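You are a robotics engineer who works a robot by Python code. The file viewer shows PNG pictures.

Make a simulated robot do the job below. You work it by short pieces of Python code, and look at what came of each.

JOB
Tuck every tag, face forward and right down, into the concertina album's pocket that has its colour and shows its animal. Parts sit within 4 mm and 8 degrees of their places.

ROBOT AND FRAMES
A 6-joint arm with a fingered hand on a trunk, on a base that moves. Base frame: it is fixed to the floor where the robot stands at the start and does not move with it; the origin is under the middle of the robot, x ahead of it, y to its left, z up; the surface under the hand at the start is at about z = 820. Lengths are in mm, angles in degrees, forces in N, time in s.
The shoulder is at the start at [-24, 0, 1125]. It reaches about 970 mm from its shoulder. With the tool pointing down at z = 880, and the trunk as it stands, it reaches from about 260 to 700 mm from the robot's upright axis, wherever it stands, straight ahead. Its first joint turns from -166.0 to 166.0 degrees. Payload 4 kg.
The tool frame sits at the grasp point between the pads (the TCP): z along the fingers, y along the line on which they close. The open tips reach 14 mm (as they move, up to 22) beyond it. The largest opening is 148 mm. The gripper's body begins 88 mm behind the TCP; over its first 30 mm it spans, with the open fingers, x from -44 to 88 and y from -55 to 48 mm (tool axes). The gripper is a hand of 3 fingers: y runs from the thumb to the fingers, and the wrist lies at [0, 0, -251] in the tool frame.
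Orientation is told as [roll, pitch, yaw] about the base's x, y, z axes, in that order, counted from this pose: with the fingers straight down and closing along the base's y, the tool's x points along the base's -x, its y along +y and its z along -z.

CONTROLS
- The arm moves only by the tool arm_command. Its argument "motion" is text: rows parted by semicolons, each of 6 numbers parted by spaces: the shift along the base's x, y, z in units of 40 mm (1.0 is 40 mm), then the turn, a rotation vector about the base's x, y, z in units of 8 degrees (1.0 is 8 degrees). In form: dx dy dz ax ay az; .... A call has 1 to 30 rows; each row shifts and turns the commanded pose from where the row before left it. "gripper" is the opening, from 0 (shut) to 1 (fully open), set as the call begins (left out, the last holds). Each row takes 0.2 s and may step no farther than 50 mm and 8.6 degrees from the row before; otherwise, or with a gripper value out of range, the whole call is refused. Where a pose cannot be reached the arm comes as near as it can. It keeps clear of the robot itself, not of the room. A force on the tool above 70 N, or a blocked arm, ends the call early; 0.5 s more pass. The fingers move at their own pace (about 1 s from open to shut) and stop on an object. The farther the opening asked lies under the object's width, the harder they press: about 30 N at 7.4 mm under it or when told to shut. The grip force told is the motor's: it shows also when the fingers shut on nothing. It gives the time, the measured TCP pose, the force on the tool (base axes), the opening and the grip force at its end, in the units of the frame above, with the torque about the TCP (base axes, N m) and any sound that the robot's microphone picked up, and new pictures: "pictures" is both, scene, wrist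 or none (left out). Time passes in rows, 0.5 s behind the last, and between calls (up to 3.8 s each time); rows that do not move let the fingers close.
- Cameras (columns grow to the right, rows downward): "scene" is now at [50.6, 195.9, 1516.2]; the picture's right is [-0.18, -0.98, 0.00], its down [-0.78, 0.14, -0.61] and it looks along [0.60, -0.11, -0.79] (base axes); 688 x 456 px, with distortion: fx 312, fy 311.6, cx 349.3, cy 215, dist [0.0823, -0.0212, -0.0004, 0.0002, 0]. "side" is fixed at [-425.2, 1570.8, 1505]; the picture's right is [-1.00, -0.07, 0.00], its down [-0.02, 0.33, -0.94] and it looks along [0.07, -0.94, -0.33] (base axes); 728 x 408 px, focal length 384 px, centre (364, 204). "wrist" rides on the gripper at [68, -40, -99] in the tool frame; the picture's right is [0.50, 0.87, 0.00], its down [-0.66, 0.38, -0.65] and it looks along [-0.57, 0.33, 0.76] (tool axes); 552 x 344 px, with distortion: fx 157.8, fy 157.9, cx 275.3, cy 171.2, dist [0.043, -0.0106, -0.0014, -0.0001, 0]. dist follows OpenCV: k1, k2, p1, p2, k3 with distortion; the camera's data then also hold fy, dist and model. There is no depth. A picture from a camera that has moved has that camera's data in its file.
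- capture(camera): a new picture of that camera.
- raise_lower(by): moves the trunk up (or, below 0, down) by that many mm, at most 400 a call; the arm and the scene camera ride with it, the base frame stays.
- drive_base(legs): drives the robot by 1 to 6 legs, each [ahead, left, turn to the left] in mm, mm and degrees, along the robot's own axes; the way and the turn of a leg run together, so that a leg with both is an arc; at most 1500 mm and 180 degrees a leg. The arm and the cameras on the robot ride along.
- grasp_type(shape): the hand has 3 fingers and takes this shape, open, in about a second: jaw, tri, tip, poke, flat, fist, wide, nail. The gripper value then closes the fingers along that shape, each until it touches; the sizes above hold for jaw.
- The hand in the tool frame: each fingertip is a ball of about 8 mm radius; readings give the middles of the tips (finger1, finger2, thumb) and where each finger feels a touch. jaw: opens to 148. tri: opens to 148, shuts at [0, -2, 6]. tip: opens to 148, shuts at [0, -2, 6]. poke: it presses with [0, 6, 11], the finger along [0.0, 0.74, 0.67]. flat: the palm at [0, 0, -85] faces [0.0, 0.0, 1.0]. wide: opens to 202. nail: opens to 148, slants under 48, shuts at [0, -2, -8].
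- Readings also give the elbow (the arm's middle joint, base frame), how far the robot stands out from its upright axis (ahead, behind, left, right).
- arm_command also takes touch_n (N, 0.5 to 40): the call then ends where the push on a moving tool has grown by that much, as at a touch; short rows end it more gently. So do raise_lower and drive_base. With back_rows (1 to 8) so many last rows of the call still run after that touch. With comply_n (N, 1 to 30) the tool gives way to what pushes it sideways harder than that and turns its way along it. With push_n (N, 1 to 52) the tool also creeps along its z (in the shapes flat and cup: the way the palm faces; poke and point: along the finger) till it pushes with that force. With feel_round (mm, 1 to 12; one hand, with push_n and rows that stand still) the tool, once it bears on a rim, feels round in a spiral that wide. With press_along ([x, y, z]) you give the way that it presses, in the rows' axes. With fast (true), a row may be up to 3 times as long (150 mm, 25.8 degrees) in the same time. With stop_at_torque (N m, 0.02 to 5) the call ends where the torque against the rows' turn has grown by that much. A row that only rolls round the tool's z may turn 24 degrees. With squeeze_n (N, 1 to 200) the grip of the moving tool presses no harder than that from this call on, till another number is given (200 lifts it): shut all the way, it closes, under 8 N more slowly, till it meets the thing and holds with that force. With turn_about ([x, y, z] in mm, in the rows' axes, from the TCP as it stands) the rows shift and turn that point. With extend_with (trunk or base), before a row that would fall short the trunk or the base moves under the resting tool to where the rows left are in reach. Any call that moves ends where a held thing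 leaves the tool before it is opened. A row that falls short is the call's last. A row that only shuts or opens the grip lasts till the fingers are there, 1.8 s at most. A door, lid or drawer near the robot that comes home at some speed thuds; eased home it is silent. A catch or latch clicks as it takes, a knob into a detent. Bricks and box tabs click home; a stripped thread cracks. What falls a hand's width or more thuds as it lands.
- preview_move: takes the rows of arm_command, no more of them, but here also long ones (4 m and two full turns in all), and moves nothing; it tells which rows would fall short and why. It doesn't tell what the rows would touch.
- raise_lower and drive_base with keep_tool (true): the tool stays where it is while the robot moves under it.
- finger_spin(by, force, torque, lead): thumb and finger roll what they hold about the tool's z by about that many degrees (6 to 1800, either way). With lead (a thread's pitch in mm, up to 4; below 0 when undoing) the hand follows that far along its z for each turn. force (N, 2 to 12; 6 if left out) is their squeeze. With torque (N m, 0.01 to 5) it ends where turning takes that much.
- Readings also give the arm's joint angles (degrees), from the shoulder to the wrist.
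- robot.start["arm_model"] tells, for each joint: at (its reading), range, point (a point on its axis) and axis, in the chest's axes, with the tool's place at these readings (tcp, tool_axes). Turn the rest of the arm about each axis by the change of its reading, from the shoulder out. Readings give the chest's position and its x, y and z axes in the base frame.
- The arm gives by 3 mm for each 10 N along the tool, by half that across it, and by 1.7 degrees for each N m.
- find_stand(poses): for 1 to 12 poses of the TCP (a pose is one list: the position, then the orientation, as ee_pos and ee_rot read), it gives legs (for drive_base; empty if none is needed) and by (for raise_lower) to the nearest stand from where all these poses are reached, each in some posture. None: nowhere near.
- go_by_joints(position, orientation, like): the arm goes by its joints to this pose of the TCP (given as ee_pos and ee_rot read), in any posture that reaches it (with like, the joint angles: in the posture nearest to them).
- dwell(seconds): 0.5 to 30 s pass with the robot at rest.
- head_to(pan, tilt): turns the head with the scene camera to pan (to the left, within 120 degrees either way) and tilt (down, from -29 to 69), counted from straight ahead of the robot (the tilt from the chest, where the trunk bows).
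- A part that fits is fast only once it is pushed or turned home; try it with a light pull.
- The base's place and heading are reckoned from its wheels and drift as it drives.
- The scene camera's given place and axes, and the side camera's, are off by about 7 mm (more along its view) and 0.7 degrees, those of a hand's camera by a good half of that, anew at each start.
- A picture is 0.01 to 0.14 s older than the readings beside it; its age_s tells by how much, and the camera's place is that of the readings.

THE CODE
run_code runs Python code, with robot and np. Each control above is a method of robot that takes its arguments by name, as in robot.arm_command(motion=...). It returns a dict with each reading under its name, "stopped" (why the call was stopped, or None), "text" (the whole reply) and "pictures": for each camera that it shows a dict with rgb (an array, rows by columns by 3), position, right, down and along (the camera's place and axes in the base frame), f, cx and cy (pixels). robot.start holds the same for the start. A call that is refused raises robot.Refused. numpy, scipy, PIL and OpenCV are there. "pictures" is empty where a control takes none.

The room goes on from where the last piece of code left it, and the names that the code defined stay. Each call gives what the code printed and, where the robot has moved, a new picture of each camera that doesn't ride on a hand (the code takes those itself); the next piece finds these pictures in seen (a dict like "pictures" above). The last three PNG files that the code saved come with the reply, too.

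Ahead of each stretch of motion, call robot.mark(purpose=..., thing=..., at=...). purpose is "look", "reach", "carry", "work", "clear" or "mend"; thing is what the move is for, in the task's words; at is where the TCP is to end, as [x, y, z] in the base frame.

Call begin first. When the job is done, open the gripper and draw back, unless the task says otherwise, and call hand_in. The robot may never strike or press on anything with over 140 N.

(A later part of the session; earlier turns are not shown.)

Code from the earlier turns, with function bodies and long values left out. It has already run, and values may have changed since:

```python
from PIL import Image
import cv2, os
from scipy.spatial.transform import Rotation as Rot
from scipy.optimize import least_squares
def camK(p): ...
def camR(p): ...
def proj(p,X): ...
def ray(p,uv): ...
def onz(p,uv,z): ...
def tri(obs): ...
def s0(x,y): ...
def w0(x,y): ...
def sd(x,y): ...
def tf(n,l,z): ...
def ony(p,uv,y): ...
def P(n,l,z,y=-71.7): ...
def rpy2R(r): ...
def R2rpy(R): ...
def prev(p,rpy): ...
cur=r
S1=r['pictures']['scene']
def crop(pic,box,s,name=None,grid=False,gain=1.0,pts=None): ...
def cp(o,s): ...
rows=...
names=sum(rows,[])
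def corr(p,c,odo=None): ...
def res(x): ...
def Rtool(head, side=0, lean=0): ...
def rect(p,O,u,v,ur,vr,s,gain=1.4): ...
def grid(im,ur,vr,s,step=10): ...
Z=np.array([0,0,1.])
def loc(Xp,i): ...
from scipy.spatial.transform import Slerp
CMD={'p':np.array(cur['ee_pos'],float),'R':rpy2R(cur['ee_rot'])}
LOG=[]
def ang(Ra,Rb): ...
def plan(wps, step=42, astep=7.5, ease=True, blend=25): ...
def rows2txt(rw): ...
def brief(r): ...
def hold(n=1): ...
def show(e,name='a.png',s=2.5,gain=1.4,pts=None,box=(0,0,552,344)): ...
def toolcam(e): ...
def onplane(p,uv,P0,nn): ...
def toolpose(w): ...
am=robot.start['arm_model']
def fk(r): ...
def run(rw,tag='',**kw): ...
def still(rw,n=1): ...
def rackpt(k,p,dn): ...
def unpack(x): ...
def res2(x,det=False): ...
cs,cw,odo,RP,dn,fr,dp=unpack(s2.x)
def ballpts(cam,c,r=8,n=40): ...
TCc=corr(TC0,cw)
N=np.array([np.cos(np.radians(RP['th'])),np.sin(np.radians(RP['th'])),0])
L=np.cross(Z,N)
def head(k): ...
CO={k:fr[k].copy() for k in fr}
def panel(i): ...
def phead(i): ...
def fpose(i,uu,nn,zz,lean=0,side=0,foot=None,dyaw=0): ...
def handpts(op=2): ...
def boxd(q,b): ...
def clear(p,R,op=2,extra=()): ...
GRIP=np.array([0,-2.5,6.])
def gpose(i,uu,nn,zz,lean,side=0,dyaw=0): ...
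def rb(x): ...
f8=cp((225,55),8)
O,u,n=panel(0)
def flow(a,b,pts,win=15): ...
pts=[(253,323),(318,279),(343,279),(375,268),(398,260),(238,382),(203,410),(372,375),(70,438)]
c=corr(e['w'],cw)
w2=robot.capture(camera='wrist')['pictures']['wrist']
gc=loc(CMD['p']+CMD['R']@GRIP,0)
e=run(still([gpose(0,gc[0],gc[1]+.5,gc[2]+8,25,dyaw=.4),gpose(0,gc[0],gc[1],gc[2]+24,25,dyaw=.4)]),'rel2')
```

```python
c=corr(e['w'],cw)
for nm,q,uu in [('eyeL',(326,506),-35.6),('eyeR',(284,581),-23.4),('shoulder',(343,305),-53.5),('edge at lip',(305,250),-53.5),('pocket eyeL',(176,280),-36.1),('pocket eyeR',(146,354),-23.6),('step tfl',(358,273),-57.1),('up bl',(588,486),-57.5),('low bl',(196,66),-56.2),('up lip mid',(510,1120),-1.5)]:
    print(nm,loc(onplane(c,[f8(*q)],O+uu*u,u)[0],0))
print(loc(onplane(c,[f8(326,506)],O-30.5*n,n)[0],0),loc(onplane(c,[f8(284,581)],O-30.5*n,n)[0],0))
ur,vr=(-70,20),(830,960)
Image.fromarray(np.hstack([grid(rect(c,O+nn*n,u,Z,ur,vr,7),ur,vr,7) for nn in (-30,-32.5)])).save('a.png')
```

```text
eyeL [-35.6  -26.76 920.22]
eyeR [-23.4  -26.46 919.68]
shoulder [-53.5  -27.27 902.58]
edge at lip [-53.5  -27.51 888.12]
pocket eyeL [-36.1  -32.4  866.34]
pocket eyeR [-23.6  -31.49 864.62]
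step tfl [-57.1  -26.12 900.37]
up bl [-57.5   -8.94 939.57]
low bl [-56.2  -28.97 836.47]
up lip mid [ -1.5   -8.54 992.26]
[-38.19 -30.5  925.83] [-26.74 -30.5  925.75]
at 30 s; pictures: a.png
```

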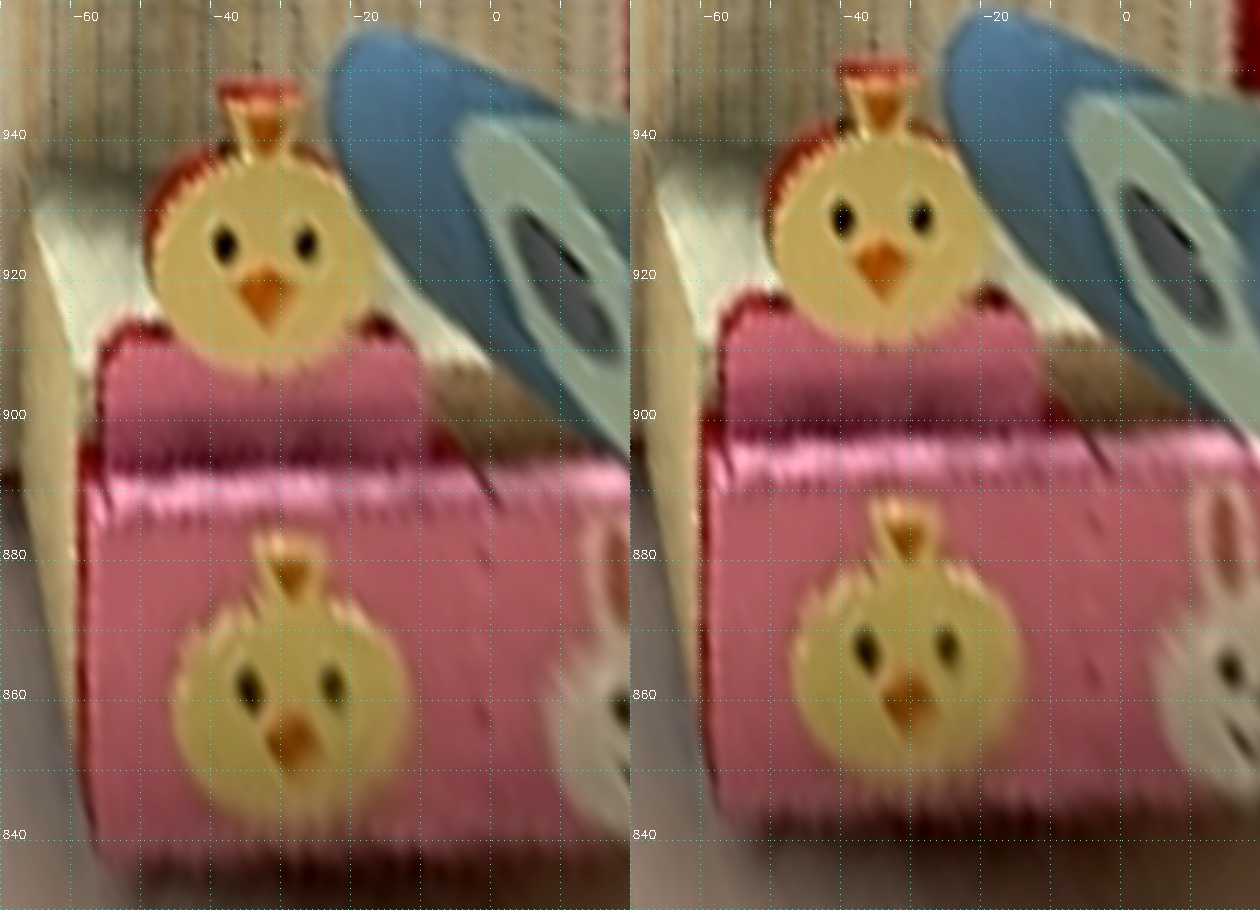

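```python
JI=[0,1,3,4,5,6]
def fkq(q,r=None):
    r=r or cur; R=np.eye(3); t=np.zeros(3); qq=np.zeros(7); qq[JI]=q
    for a0,a,pt,ax in zip(am['at'],qq,am['point'],am['axis']):
        if not np.any(ax): continue
        Rj=Rot.from_rotvec(np.array(ax)/np.linalg.norm(ax)*(a-a0),degrees=True).as_matrix(); tj=pt-Rj@pt
        t=R@tj+t; R=R@Rj
    Rc=np.array(r['chest axes']).T
    return Rc@(R@am['tcp']+t)+r['chest position'],Rc@R@np.array(am['tool_axes']).T
def ik(p,R,q0=(0,20,100,0,50,0)):
    def f(q):
        a,b=fkq(q); return np.r_[a-p,Rot.from_matrix(b@R.T).as_rotvec(degrees=True)*4]
    s=least_squares(f,np.array(q0,float)); return s.x,np.abs(s.fun).max()
print(ik(CMD['p'],CMD['R'])[0],cur['joint angles'])
for i in range(5):
    for uu in (-28,28):
        print(i,uu,[ik(*gpose(i,uu,nn,zz,le))[0][3:].round(0) for nn,zz,le in ((-50,975,10),(-42,965,15),(-34,956,18),(-34,956,22))])
for k in rows[3]:
    print(k,[ik(head(k)+3*N+8*Z,Rtool(18.4,sd_,le))[0].round(0) for sd_,le in ((0,0),(np.sign(-head(k)@L-31)*18,0))])
```

```text
[-45.72  12.45 127.73 -55.48  19.59  76.41] [-46.1, 12.1, 0.0, 128.2, -56.0, 20.0, 77.1]
0 -28 [array([-17.,  33.,  38.]), array([-26.,  27.,  47.]), array([-34.,  23.,  55.]), array([-49.,  20.,  70.])]
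0 28 [array([-14.,  31.,  28.]), array([-22.,  24.,  36.]), array([-30.,  19.,  44.]), array([-46.,  15.,  61.])]
1 -28 [array([-20.,  33.,  57.]), array([-31.,  28.,  68.]), array([-41.,  25.,  78.]), array([-54.,  24.,  92.])]
1 28 [array([-18.,  30.,  49.]), array([-30.,  24.,  61.]), array([-41.,  21.,  73.]), array([-58.,  20.,  90.])]
2 -28 [array([  4.,  26., -17.]), array([ 10.,  18., -23.]), array([ 18.,  13., -31.]), array([ 41.,   8., -55.])]
2 28 [array([  9.,  28., -31.]), array([ 19.,  21., -41.]), array([ 29.,  16., -51.]), array([ 50.,  13., -73.])]
3 -28 [array([ 2., 27., -0.]), array([ 2., 19., -0.]), array([ 2., 13., -1.]), array([ 3.,  7., -1.])]
3 28 [array([  8.,  28., -14.]), array([ 13.,  19., -20.]), array([ 20.,  14., -26.]), array([ 37.,   9., -44.])]
4 -28 [array([ 20.,  36., -67.]), array([ 31.,  33., -78.]), array([ 39.,  31., -86.]), array([ 49.,  30., -97.])]
4 28 [array([ 20.,  41., -70.]), array([ 29.,  37., -80.]), array([ 36.,  35., -86.]), array([ 45.,  35., -96.])]
blue rabbit [array([-15.,  72.,  17.,  -2.,  84.,  10.]), array([-8., 66., 31., 17., 75., -1.])]
yellow cat [array([-9., 65., 30., -1., 77.,  4.]), array([-2., 65., 32., 18., 77., -7.])]
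yellow chick [array([-3., 64., 32., -0., 76., -2.]), array([ -9.,  66.,  31., -20.,  78.,   9.])]
green rabbit [array([ 3., 68., 25.,  0., 80., -8.]), array([ -3.,  65.,  32., -19.,  75.,   4.])]
purple rabbit [array([  9.,  74.,  12.,   1.,  85., -13.]), array([  3.,  68.,  27., -18.,  76.,  -3.])]
at 30 s; pictures: none, as the robot has not moved
```

```python
def _pan(i):
    a,b=CO['c%d'%i],CO['c%d'%(i+1)]; u=(b-a)*[1,1,0]; u/=np.linalg.norm(u); return (a+b)/2*[1,1,0],u,np.cross(Z,u)
PAN=[]
for i,(du,dn_,hd) in enumerate([(-1.6,-1.5,32.5),(0,-1.2,4.6),(0,-.6,32.6),(0,0,4.6),(0,.5,32.6)]):
    O,u,n=_pan(i); PAN.append([O+du*u+dn_*n,hd])
def panel(i):
    t=np.radians(PAN[i][1]); n=np.array([np.cos(t),np.sin(t),0]); return PAN[i][0],np.cross(n,Z),n
def phead(i): return PAN[i][1]
BOX=[((-65,-4.5,840),(65,-1.5,1004.5)),((-56,-8.5,939.5),(56,-4,986)),((-56,-9.5,986),(56,-4,991)),((-56,-24.5,840),(56,-4,901)),((-56,-31,841),(56,-24.5,893))]
POCK={}
for i,(a,b,c_,d) in enumerate([('green rabbit','purple cat','pink chick','pink rabbit'),('green cat','pink cat','blue mouse','green mouse'),('purple rabbit','blue cat','pink mouse','blue chick'),('yellow cat','blue rabbit','yellow rabbit','purple mouse'),('yellow mouse','yellow chick','purple chick','green chick')]):
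    POCK[a]=(i,-27.8,1);POCK[b]=(i,27.8,1);POCK[c_]=(i,-27.8,0);POCK[d]=(i,27.8,0)
assert sorted(POCK)==sorted(names)
for i,uu in ((0,27.8),(1,-27.8),(1,27.8)):
    print([[float(clear(*gpose(i,uu,-36,958,le),op=o)) for le in (15,18,20,22)] for o in (2,14,18)])
RG=Rtool(RP['th'])
def chain(*parts):
    sv=dict(CMD); rw=[]
    for wps,kw in parts:
        rw+=plan(wps,**kw); CMD['p'],CMD['R']=rw[-1]
    CMD.update(sv); return rw
def pathclear(rw,op,foot=False):
    best=1e9; p,R=CMD['p'],CMD['R']
    for q,Q in rw:
        for s in (.33,.66,1):
            pp=p*(1-s)+q*s; RR=Rot.from_rotvec(Rot.from_matrix(Q@R.T).as_rotvec()*s).as_matrix()@R
            best=min(best,clear(pp,RR,op,EXTRA))
            if foot:
                W=pp+np.array([[x,-1,z] for x in (-24,0,24) for z in (30,55,81)])@RR.T
                for i in range(5):
                    O,u,n=panel(i); qq=np.c_[(W-O)@u,(W-O)@n,W[:,2]]
                    for b in BOX+[bb for j,bb in EXTRA if j==i]: best=min(best,boxd(qq,b).min())
        p,R=q,Q
    return round(float(best),1)
EXTRA=[]
ERR=np.zeros(3)
def est_err(e): return (e['p']+e['cp'])/2-e['cmd'][0]
def grasp_pose(k,side=0,lean=0):
    R=Rtool(RP['th'],side,lean); return head(k)+2*Z-R@GRIP,R
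def reach(k,side=0,lean=0,top=1040,go=True):
    g,R=grasp_pose(k,side,lean); g=g-ERR; p0=CMD['p']
    a=np.r_[p0[:2],max(top,p0[2]+10)]; b=np.r_[g[:2],top]
    d=np.linalg.norm((b-a)[:2]); mid=(a+b)/2+Z*6
    Rm=Slerp([0,1],Rot.from_matrix([CMD['R'],R]))([.12,.6]).as_matrix()
    rw=chain(([(a,Rm[0]),(mid,Rm[1]),(b+1.5*N,R),(g+Z*52+1.5*N,R)],dict(blend=45)),([(g+Z*8+1.5*N,R),(g,R)],dict(step=19,blend=5,ease=False)))
    print(k,'rows',len(rw),'clear',pathclear(rw[1:],32))
    if not go: return rw
    robot.mark(purpose='reach',thing=k+' tag',at=list(g))
    return run(rw,'g:'+k,gripper=32/148)
ERR=np.array([-0.3,0.3,1.0])
rw=reach('pink rabbit',go=False); print(np.array([[r_[0]@N,r_[0]@L,r_[0][2]] for r_ in rw]).round(0).T)
print([float(clear(*r_,op=32)) for r_ in [(CMD['p'],CMD['R'])]+rw])
```

```text
[[5.4, 7.0, 7.8, 8.7], [1.4, 3.2, 4.3, 5.4], [0.1, 1.9, 3.0, 4.0]]
[[5.4, 7.0, 7.8, 8.7], [1.6, 3.3, 4.5, 5.6], [0.3, 2.1, 3.1, 4.1]]
[[5.4, 7.0, 7.8, 8.7], [2.9, 4.3, 5.2, 6.0], [2.0, 3.4, 4.3, 5.0]]
pink rabbit rows 18 clear 0.9
[[ 503.  507.  523.  544.  564.  585.  605.  626.  646.  667.  687.  707.  717.  718.  718.  718.  718.  717.]
 [ 235.  229.  201.  166.  132.   97.   63.   28.   -6.  -41.  -75. -107. -125. -127. -127. -127. -127. -127.]
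 [ 999. 1032. 1041. 1042. 1043. 1045. 1045. 1045. 1044. 1043. 1042. 1038. 1017.  980.  960.  942.  925.  908.]]
[-0.8, 2.9, 20.0, 25.7, 26.3, 17.7, 25.5, 41.1, 60.1, 69.9, 80.2, 90.0, 105.9, 110.8, 102.1, 101.3, 101.3, 101.3, 99.8]
at 30 s; pictures: none, as the robot has not moved
```

```python
print(clear(e['cp'],e['cR'],28),clear(e['p'],e['R'],28))
g,R=grasp_pose('pink rabbit')
robot.mark(purpose='reach',thing='pink rabbit tag',at=list(g))
e=run(rw,'g:pink rabbit',gripper=28/148)
def tagpts(c0,R):
    # outline of a tag: c0 head centre, R columns = (left, normal away from robot, down)
    t=np.linspace(0,2*np.pi,24,endpoint=False); a=[(17*np.cos(x),17*np.sin(x)) for x in t]
    a+=[(s*24,z) for s in (-1,1) for z in np.arange(15,71,6)]+[(x,74) for x in np.arange(-20,21,5)]+[(6.1,-1.9),(-6.1,-1.9)]
    return np.array([c0+R@np.array([x,-1,z]) for x,z in a])
def vgrasp(e,k,name='a.png'):
    crop(e['w'],(215,70,345,200),8,name,gain=1.4,pts=proj(corr(e['w'],cw),tagpts(head(k),RG)))
vgrasp(e,'pink rabbit')
```

```text
2.4 2.7
t 33.7 pos [719.8, 105.8, 908.8] err [-0.4  0.   1.2] [-0.2 -0.1  0. ] F [-0.1, -0.2, 0.4] open 28.5 gf 0.1  
   > joints allow a turn about the tool's z of: [180.0, -160.0]
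   cam-derived err [-0.9  0.5  2.6] [-0.25  0.04 -0.14]
at 34 s; pictures: scene, side, a.png
```

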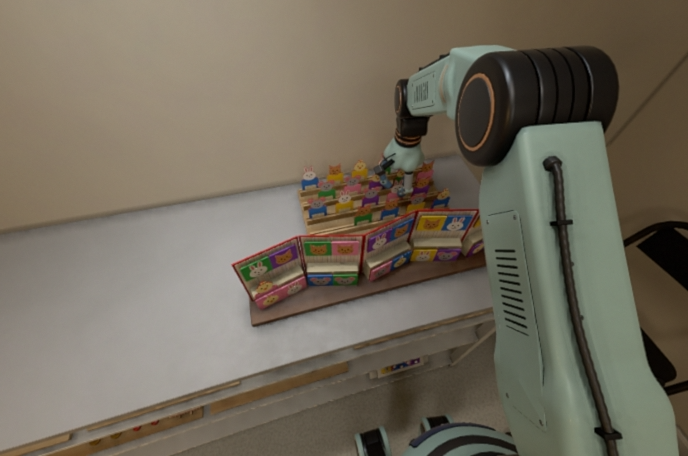

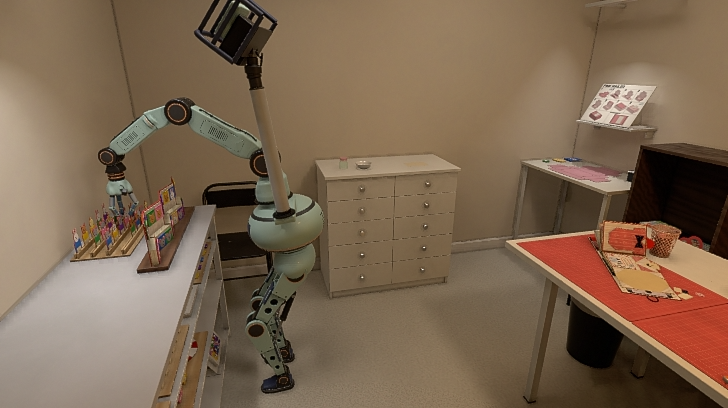

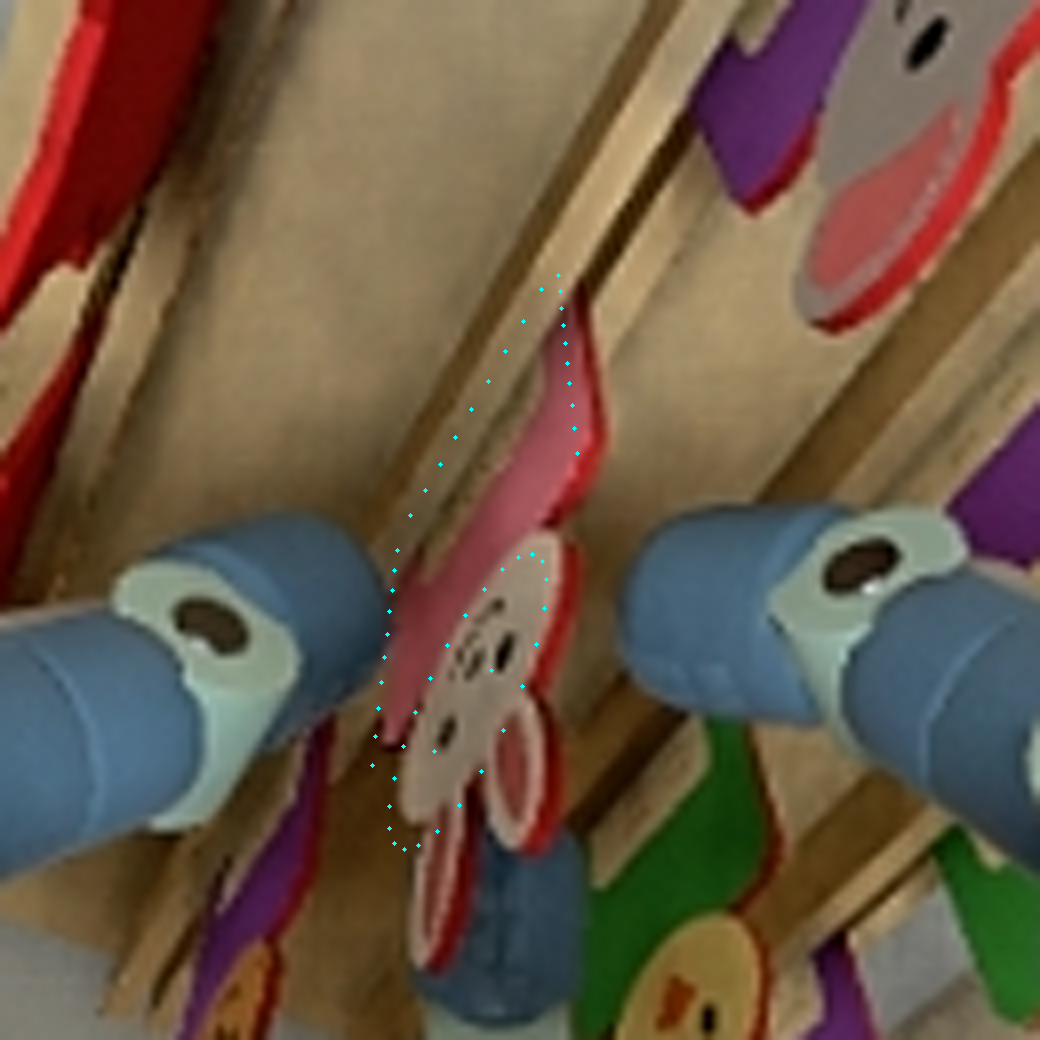

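```python
fg=cp((215,70),8); ey=np.array([0,1.,0])
for y in (-2.5,-3.5): print(y,onplane(TCc,[fg(505,654),fg(446,735)],y*ey,ey).ravel(),onplane(TCc,[cp((190,40),6)(512,684),cp((190,40),6)(472,744)],y*ey,ey).ravel())
def close(k,sq=8):
    e=run(hold(1),'c:'+k,gripper=0,squeeze_n=sq); print(cur['fingertips']); return e
e=close('pink rabbit'); vgrasp(e,'pink rabbit')
```

```text
-2.5 [ 7.77 -2.5   8.41 -4.76 -2.5   9.03] [ 3.18 -2.5  10.97 -8.66 -2.5  10.36]
-3.5 [ 9.41 -3.5   5.53 -2.8  -3.5   6.14] [ 4.94 -3.5   8.03 -6.59 -3.5   7.43]
t 35.2 pos [720.0, 106.2, 908.8] err [-0.2  0.4  1.2] [-0.2 -0.1  0. ] F [0.3, -0.5, -0.2] open 1.5 gf 8.5  
   > mean force: [-0.07, -0.25, 0.14]
   > touch: [-, [-3.6, 0.5, 5.7], [0.2, -4.8, 6.4]]
   > joints allow a turn about the tool's z of: [180.0, -160.0]
   cam-derived err [-0.6  0.9  2.6] [-0.25  0.03 -0.14]
[[6.9, 4.0, 5.6], [-6.4, 3.8, 6.1], [0.9, -10.8, 5.0]]
at 35 s; pictures: scene, side, a.png
```

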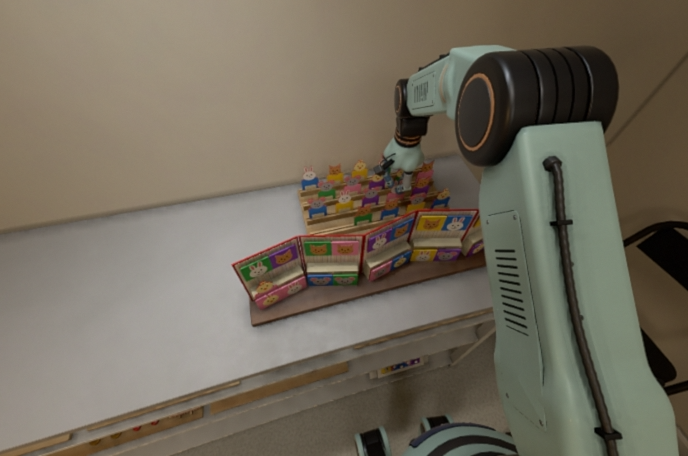

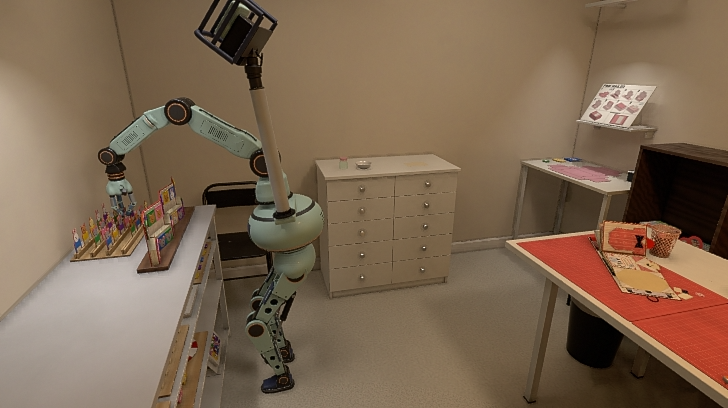

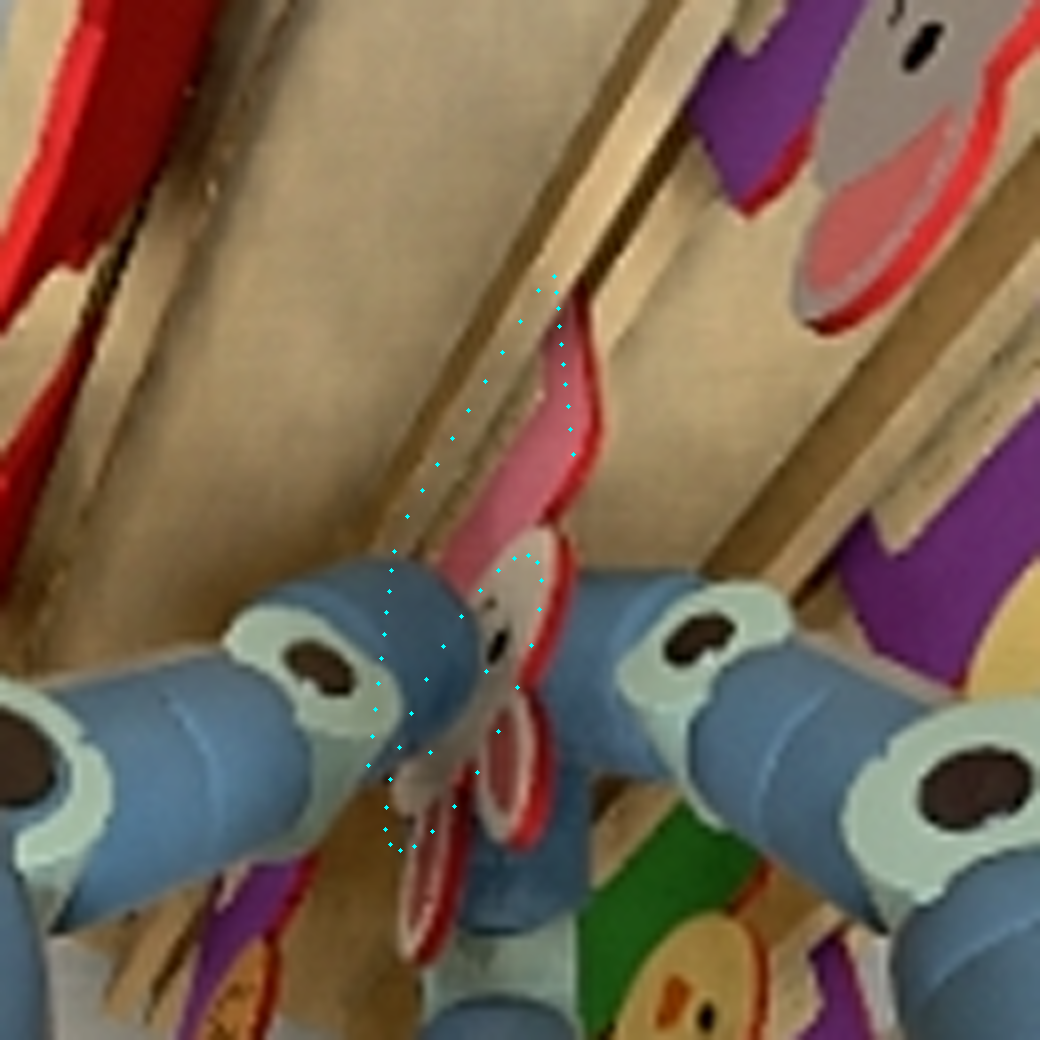

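```python
def rackclear(rw,skip):
    best=1e9
    for q,Q in rw:
        W=q+np.array([[x,-1,z] for x in (-24,-12,0,12,24) for z in (30,55,81)])@Q.T
        for k in INRACK:
            if k==skip: continue
            h=head(k); d=W-h; qq=np.c_[d@L,d@N,d[:,2]]
            best=min(best,boxd(qq,((-26,-1,-74),(26,1,36 if 'rabbit' in k else 24))).min())
    return round(float(best),1)
INRACK=[k for k in names if k!='pink chick']
def carry_low(k,foot,go=True,zlift=1020):
    i,uu,up=POCK[k]; p0,R0_=CMD['p'].copy(),CMD['R'].copy()
    over=fpose(i,uu,-14,1026,3,foot=foot); front=fpose(i,uu,-36,1010,6,foot=foot); pre=fpose(i,uu,-33,909,12,foot=foot); pre=(pre[0]-ERR,pre[1])
    a=np.r_[p0[:2],zlift]; m=a*.5+over[0]*.5; m[2]=1110
    Rm=Slerp([0,1],Rot.from_matrix([R0_,over[1]]))([.55]).as_matrix()[0]
    rw=chain(([(p0+Z*8,R0_),(p0+Z*24,R0_)],dict(step=16,ease=False,blend=0)),([(a,R0_),(m,Rm),over,front,pre],dict(blend=40,step=40)))
    print(k,'rows',len(rw),'clear',pathclear(rw,2,True),'rack',rackclear(rw,k))
    if not go: return rw
    robot.mark(purpose='carry',thing=k+' tag',at=list(gpose(i,uu,-35.5,957.5,18)[0]))
    INRACK.remove(k)
    return run(still(rw),'p:'+k)
def panpts(i):
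    O,u,n=panel(i); F=lambda a,b,z: O+a*u+b*n+z*Z; P_=[]
    P_+=[F(a,-24.5,900.7) for a in np.arange(-56,57,7)]
    P_+=[F(s*55.7,b,900.7) for s in (-1,1) for b in (-19.5,-14.5,-9.5,-4.5)]
    P_+=[F(a,-8.3,939.8) for a in np.arange(-56,57,7)]
    P_+=[F(a,-30.2,z) for a in (-55.5,0,55.5) for z in np.arange(842,893,10)]
    P_+=[F(a,-8.3,z) for a in (-55.5,0,55.5) for z in np.arange(949.8,990,10)]
    P_+=[F(a,-4.5,1004.5) for a in np.arange(-65,66,10)]
    return np.array(P_)
def footpts(foot,side=0):
    S=Rot.from_euler('y',0,degrees=True).as_matrix()
    P_=[foot+[x,-1,0] for x in np.arange(-20,21,10)]
    for t in np.arange(.05,.75,.12): P_.append(np.array([foot[0]+24,(foot[1]-1)*(1-t)+(-3.5)*t,foot[2]-75*t]))
    return np.array(P_)
def vpre(e,k,foot,name='a.png'):
    i=POCK[k][0]
    im=crop(e['w'],(225,50,355,190),8,None,gain=1.3,pts=proj(corr(e['w'],cw),panpts(i)))
    for u_,v_ in proj(TCc,footpts(foot)): cv2.circle(im,(int(round((u_-225+.5)*8)),int(round((v_-50+.5)*8))),2,(0,255,0),-1)
    Image.fromarray(im).save(name)
FT=np.array([3.0,-1,82.0])
rw=carry_low('pink rabbit',FT,go=False); print(np.array([[r_[0]@N,r_[0]@L,r_[0][2]] for r_ in rw]).round(0).T)
```

```text
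pink rabbit rows 19 clear 11.7 rack 18.4
[[ 717.  717.  717.  717.  711.  697.  680.  662.  645.  627.  609.  590.  570.  551.  530.  507.  505.  503.  502.]
 [-127. -127. -127. -126. -117.  -93.  -64.  -35.   -6.   23.   54.   87.  119.  152.  179.  176.  175.  174.  174.]
 [ 920.  932.  950.  988. 1019. 1040. 1056. 1073. 1090. 1104. 1109. 1109. 1109. 1108. 1105. 1082. 1045. 1007.  988.]]
at 35 s; pictures: none, as the robot has not moved
```

```python
e=carry_low('pink rabbit',FT); vpre(e,'pink rabbit',FT); show(e,'b.png')
```

```text
pink rabbit rows 19 clear 11.7 rack 18.4
t 39.4 pos [419.5, 322.4, 991.5] err [-2.2 -0.9  3.1] [-0.4  0.   0.1] F [0.7, 1.3, -0.1] open 1.5 gf 8.4  
   > touch: [-, -, [0.1, -4.1, 5.0]]
   > joints allow a turn about the tool's z of: [140.0, -200.0]
   cam-derived err [-2.6 -1.1  2.9] [-0.32 -0.04  0.15]
at 39 s; pictures: scene, side, a.png, b.png
```

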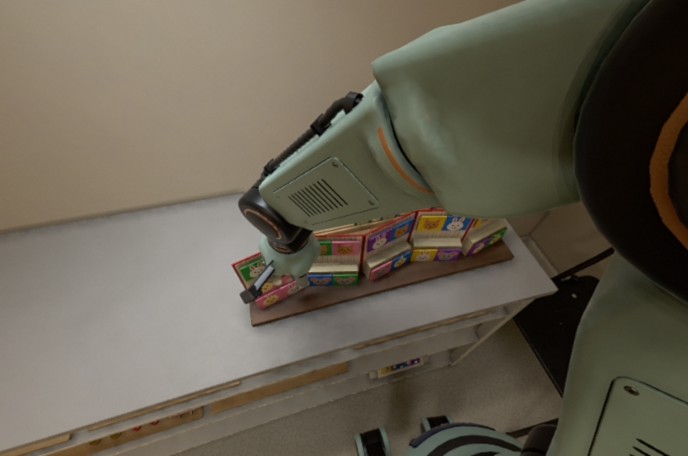

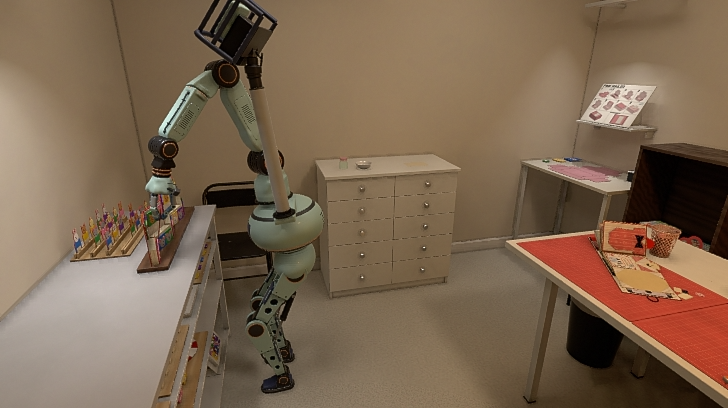

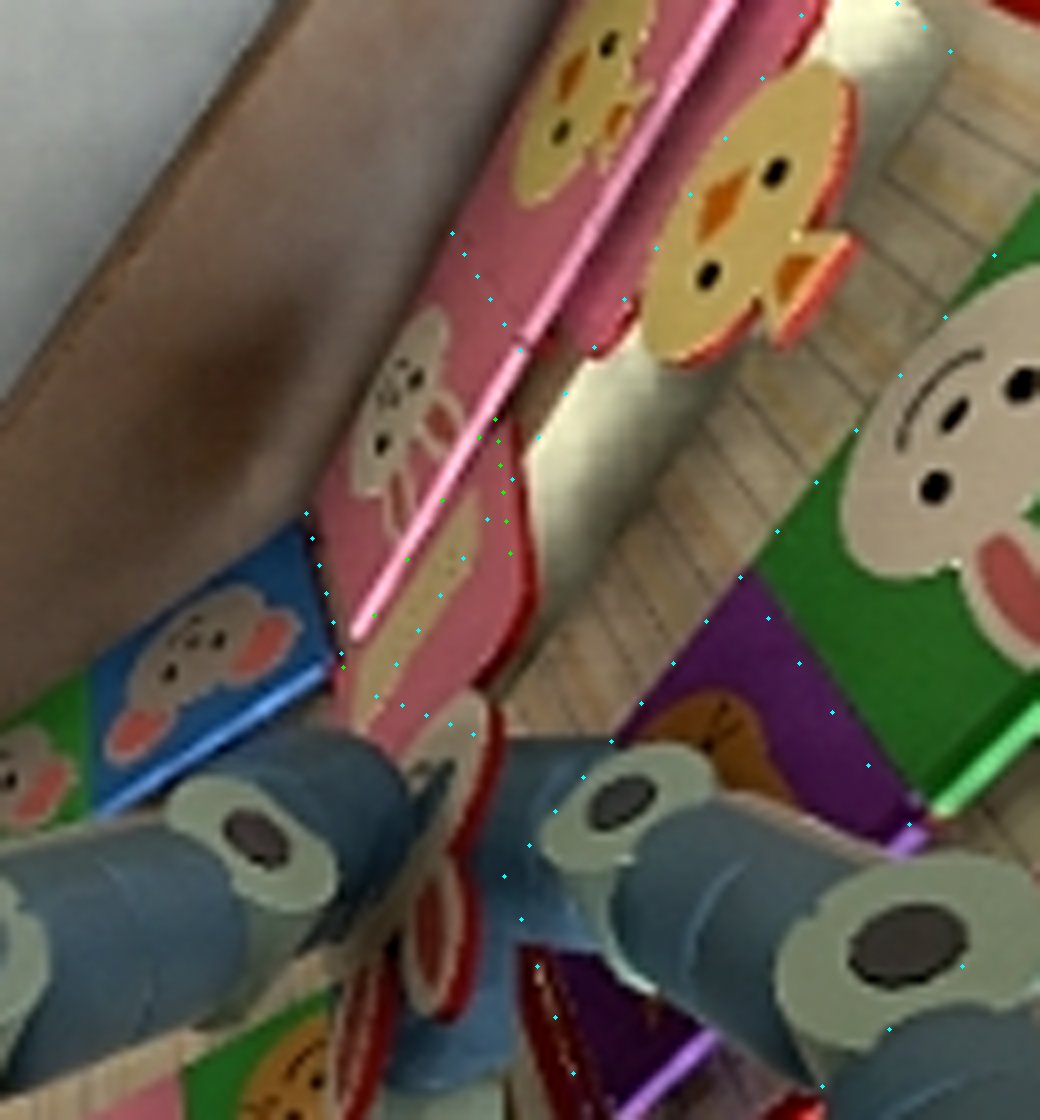

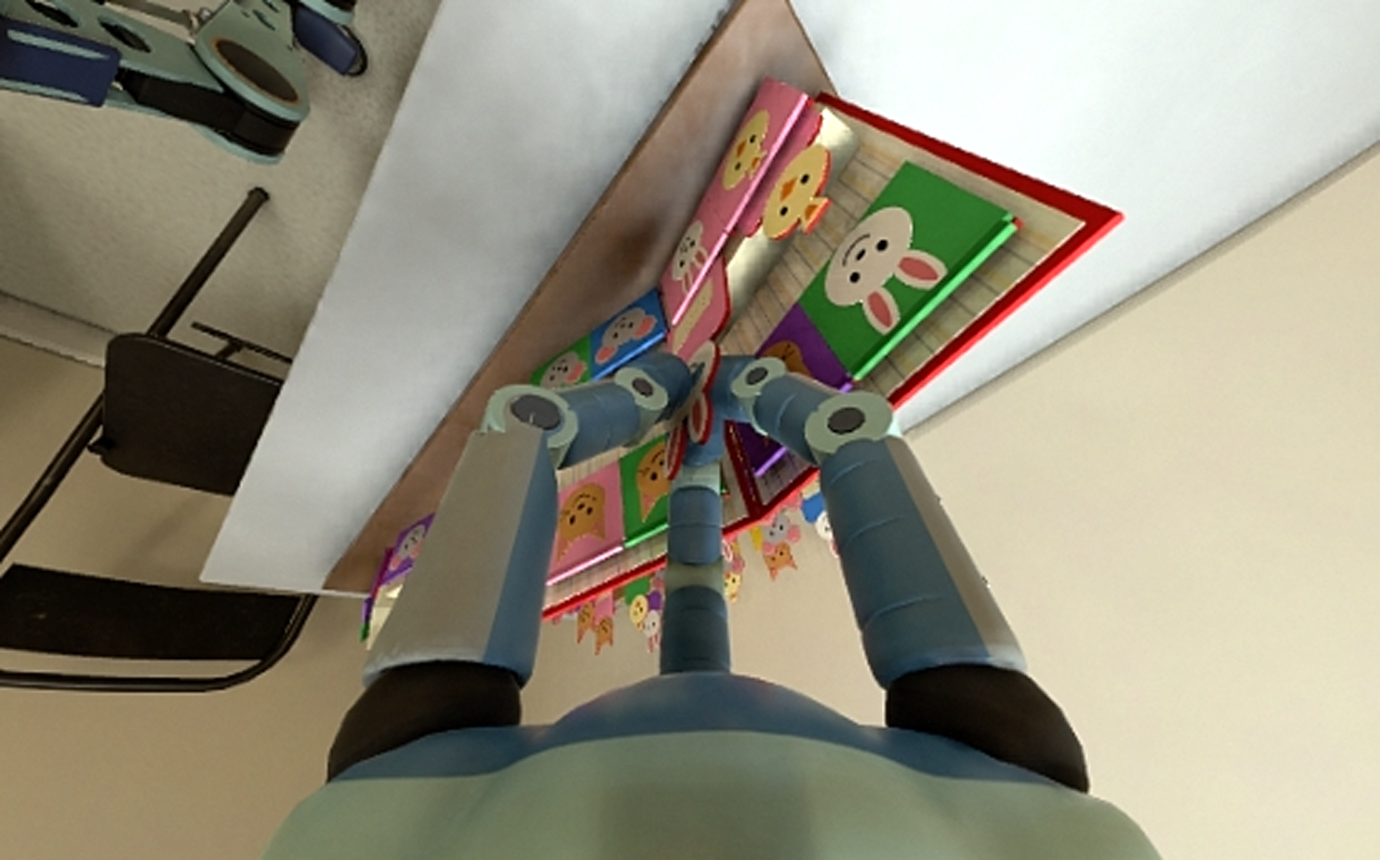

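```python
def upd_err(e,w=.55):
    global ERR
    ERR=(1-w)*ERR+w*((e['p']+e['cp'])/2-e['cmd'][0]); return ERR
ERR=np.array([-1.3,-0.7,1.9])
def tuck_low(k,foot,du=0,dn_=0,dz=0,go=True):
    i,uu,up=POCK[k]; uu+=du; O,u,n=panel(i); sh=dn_*n+dz*Z-ERR
    gr=np.array([foot[0],-2.5,6.]); H=foot[2]-6
    w=[fpose(i,uu,-31.5,901,12,foot=foot),fpose(i,uu,-27,896.5,12.5,foot=foot),fpose(i,uu,-22.5,893.5,13.5,foot=foot),
       fpose(i,uu,-36,892.5-5.5+H-.7,16,foot=gr),fpose(i,uu,-35,892.5-10+H-.6,18,foot=gr)]
    print('grip path',[loc(p+R@gr,i).round(1).tolist() for p,R in w],'clear',clear(*w[-1]),clear(*w[-1],op=17))
    if not go: return
    e=run([(p+sh,R) for p,R in w],'i:'+k,touch_n=3.5)
    print('grip now',loc(e['p']+e['R']@gr,i),loc(e['cp']+e['cR']@gr,i))
    return e
upd_err(e); print(ERR)
FT=np.array([4.0,-0.8,82.0])
e=tuck_low('pink rabbit',FT); vpre(e,'pink rabbit',FT)
```

```text
[-1.91 -0.87  2.49]
grip path [[27.8, -49.0, 975.0], [27.8, -45.1, 970.3], [27.8, -41.9, 967.0], [27.8, -36.0, 962.3], [27.8, -35.0, 957.9]] clear 4.4 -0.4
t 41.2 pos [434.7, 329.0, 963.5] err [-1.5 -2.4  1.6] [-0.4 -0.  -0. ] F [0.0, 0.1, -0.8] open 1.5 gf 8.1  
   > touch: [-, -, [0.0, -4.4, 7.0]]
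   > joints allow a turn about the tool's z of: [130.0, -210.0]
   cam-derived err [ 0.3 -1.8  1.7] [-0.47 -0.07 -0.03]
grip now [ 29.41 -35.49 957.  ] [ 29.8  -33.65 957.04]
at 41 s; pictures: scene, side, a.png
```

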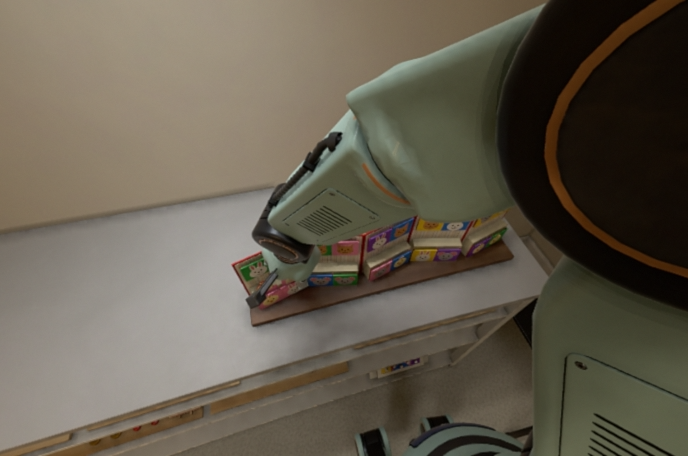

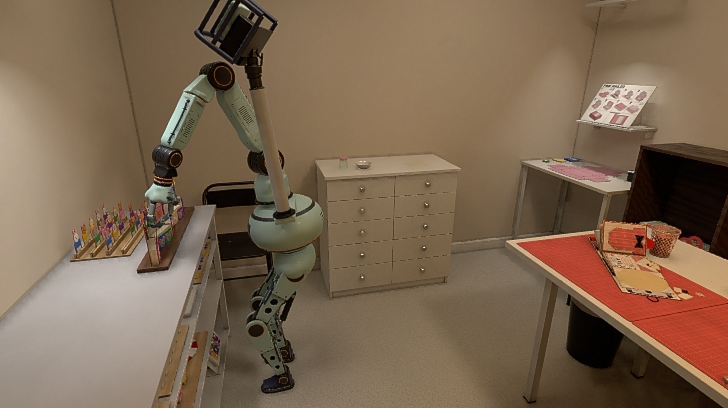

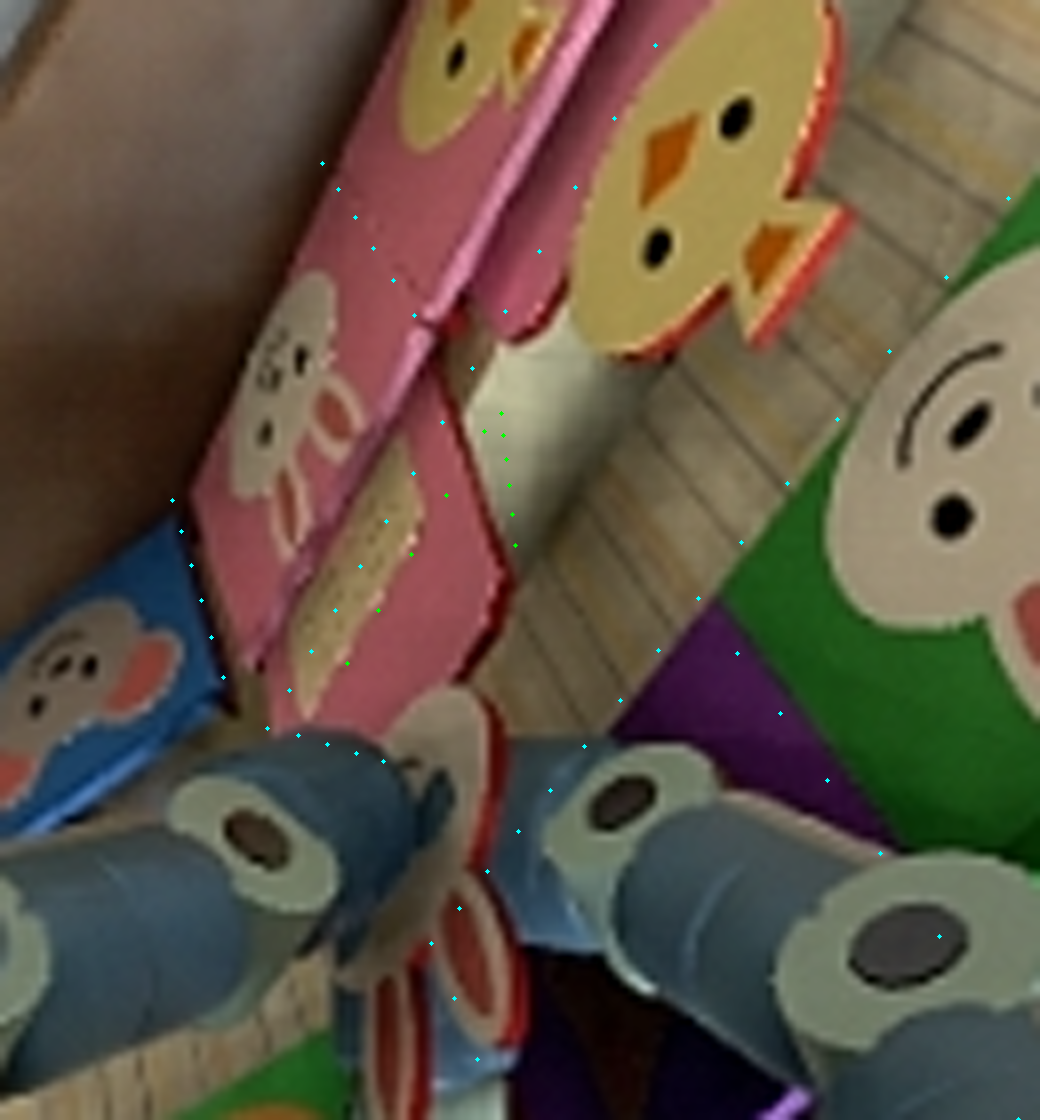

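```python
def release_low(k,op=16):
    i=POCK[k][0]; O,u,n=panel(i); p0,R=CMD['p'].copy(),CMD['R'].copy()
    R2=Rot.from_rotvec(u*-3,degrees=True).as_matrix()@R
    rw=[(p0+2*Z,R),(p0+12*Z+.7*n,R),(p0+28*Z+1*n,R),(p0+44*Z-1*n,R)]
    robot.mark(purpose='clear',thing=k+' tag',at=list(rw[-1][0]))
    return run(rw,'r:'+k,gripper=op/148)
def vseat(e,k,name='a.png'):
    i,uu,up=POCK[k]; O,u,n=panel(i); c=corr(e['w'],cw)
    ur,vr=(-70,70),((930,1060) if up else (835,965))
    a=grid(rect(c,O+(-7 if up else -27.5)*n,u,Z,ur,vr,5.5),ur,vr,5.5)
    b=crop(e['w'],(205,20,405,199),4,gain=1.3)
    Image.fromarray(np.hstack([a[:715],b[:715]])).save(name)
e=release_low('pink rabbit'); vseat(e,'pink rabbit')
```

```text
t 42.4 pos [435.1, 328.3, 1007.0] err [-0.2 -2.6  1.1] [-0.4 -0.1 -0. ] F [0.7, -0.8, 0.3] open 16.1 gf 0.2  
   > joints allow a turn about the tool's z of: [130.0, -210.0]
   cam-derived err [-0.5 -1.3  2. ] [-0.35 -0.18 -0.01]
at 42 s; pictures: scene, side, a.png
```

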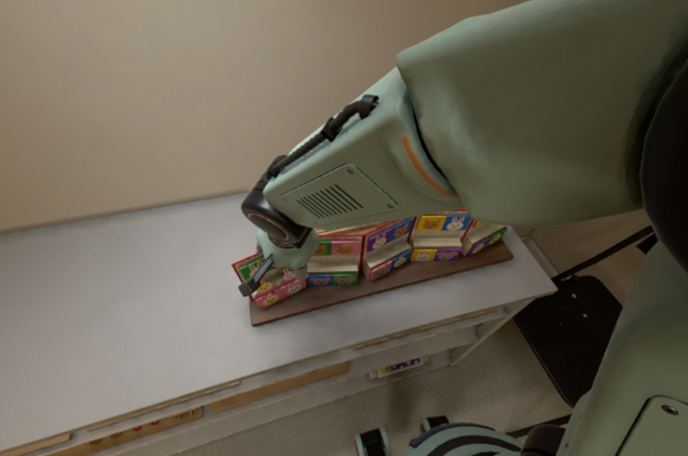

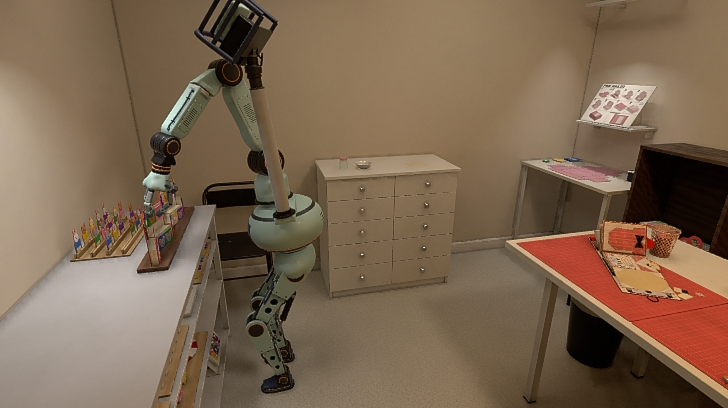

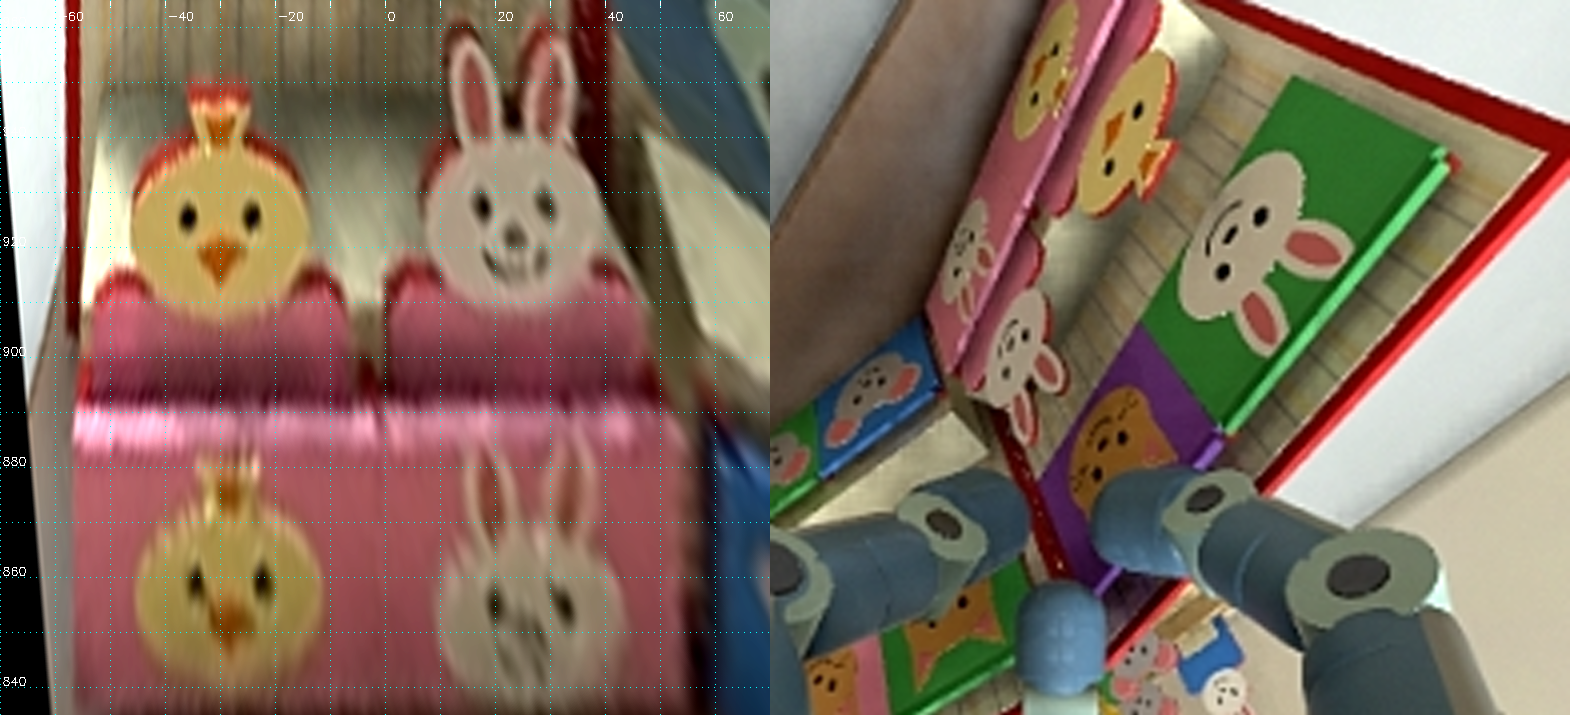

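```python
from scipy.ndimage import map_coordinates, gaussian_filter
def findeyes(e,k,side=0):
    # head centre of the tag in the tool frame, from its eyes, with the height taken from the rack
    a=e['w']['rgb'].astype(float).max(2); d=gaussian_filter(a,2.5)-gaussian_filter(a,.6); d/=gaussian_filter(a,4)+10
    p=(e['p']+e['cp'])/2*.6+.4*(e['cmd'][0]+ERR); R=e['cmd'][1]; h=head(k); best=[]
    dl,dn_=np.meshgrid(np.arange(-7,7,.1),np.arange(-4,4,.1)); dl=dl.ravel(); dn_=dn_.ravel(); sc=[]
    for s in (-1,1):
        W=h+(dl+s*6.1)[:,None]*L+(dn_-1)[:,None]*N+1.9*Z
        uv=proj(TCc,(W-p)@R); sc.append(map_coordinates(d,[uv[:,1],uv[:,0]],order=1))
    s=np.minimum(*sc)+.3*(sc[0]+sc[1]); j=s.argmax()
    hh=h+dl[j]*L+dn_[j]*N; q=R.T@(hh-p)
    print(k,'offset l,n',round(dl[j],1),round(dn_[j],1),'score',round(s[j],2),'head in tool',q)
    im=crop(e['w'],(215,70,345,200),6,None,gain=1.4,pts=proj(TCc,(tagpts(hh,RG)-p)@R))
    Image.fromarray(im).save('a.png')
    return q,R.T@(hh-74*Z-p)
for x in LOG:
    if x['tag']=='g0': findeyes(x,'pink chick')
    if x['tag']=='g:pink rabbit': findeyes(x,'pink rabbit')
upd_err(e,.4); print(ERR)
ERR=np.array([-0.8,-0.6,1.8])
e=reach('blue mouse'); hq,fq=findeyes(e,'blue mouse'); print(fq)
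```

```text
pink chick offset l,n 0.6 -1.2 score 0.63 head in tool [ 0.04 -2.91  7.8 ]
pink rabbit offset l,n 1.8 -0.5 score 0.66 head in tool [ 1.99 -2.04  9.15]
[-1.29 -1.31  2.12]
blue mouse rows 12 clear 3.9
t 45.3 pos [651.2, 310.5, 908.9] err [-1.2 -2.   2.1] [-0.4 -0.1  0.3] F [-0.4, -0.4, -0.2] open 31.7 gf 0.0  
   > joints allow a turn about the tool's z of: [160.0, -180.0]
   cam-derived err [-0.4 -2.6  1.8] [-0.44 -0.15  0.23]
blue mouse offset l,n 1.4 -1.0 score 0.65 head in tool [ 2.36 -3.18  8.09]
[ 2.36 -3.18 82.09]
at 45 s; pictures: scene, side, a.png
```

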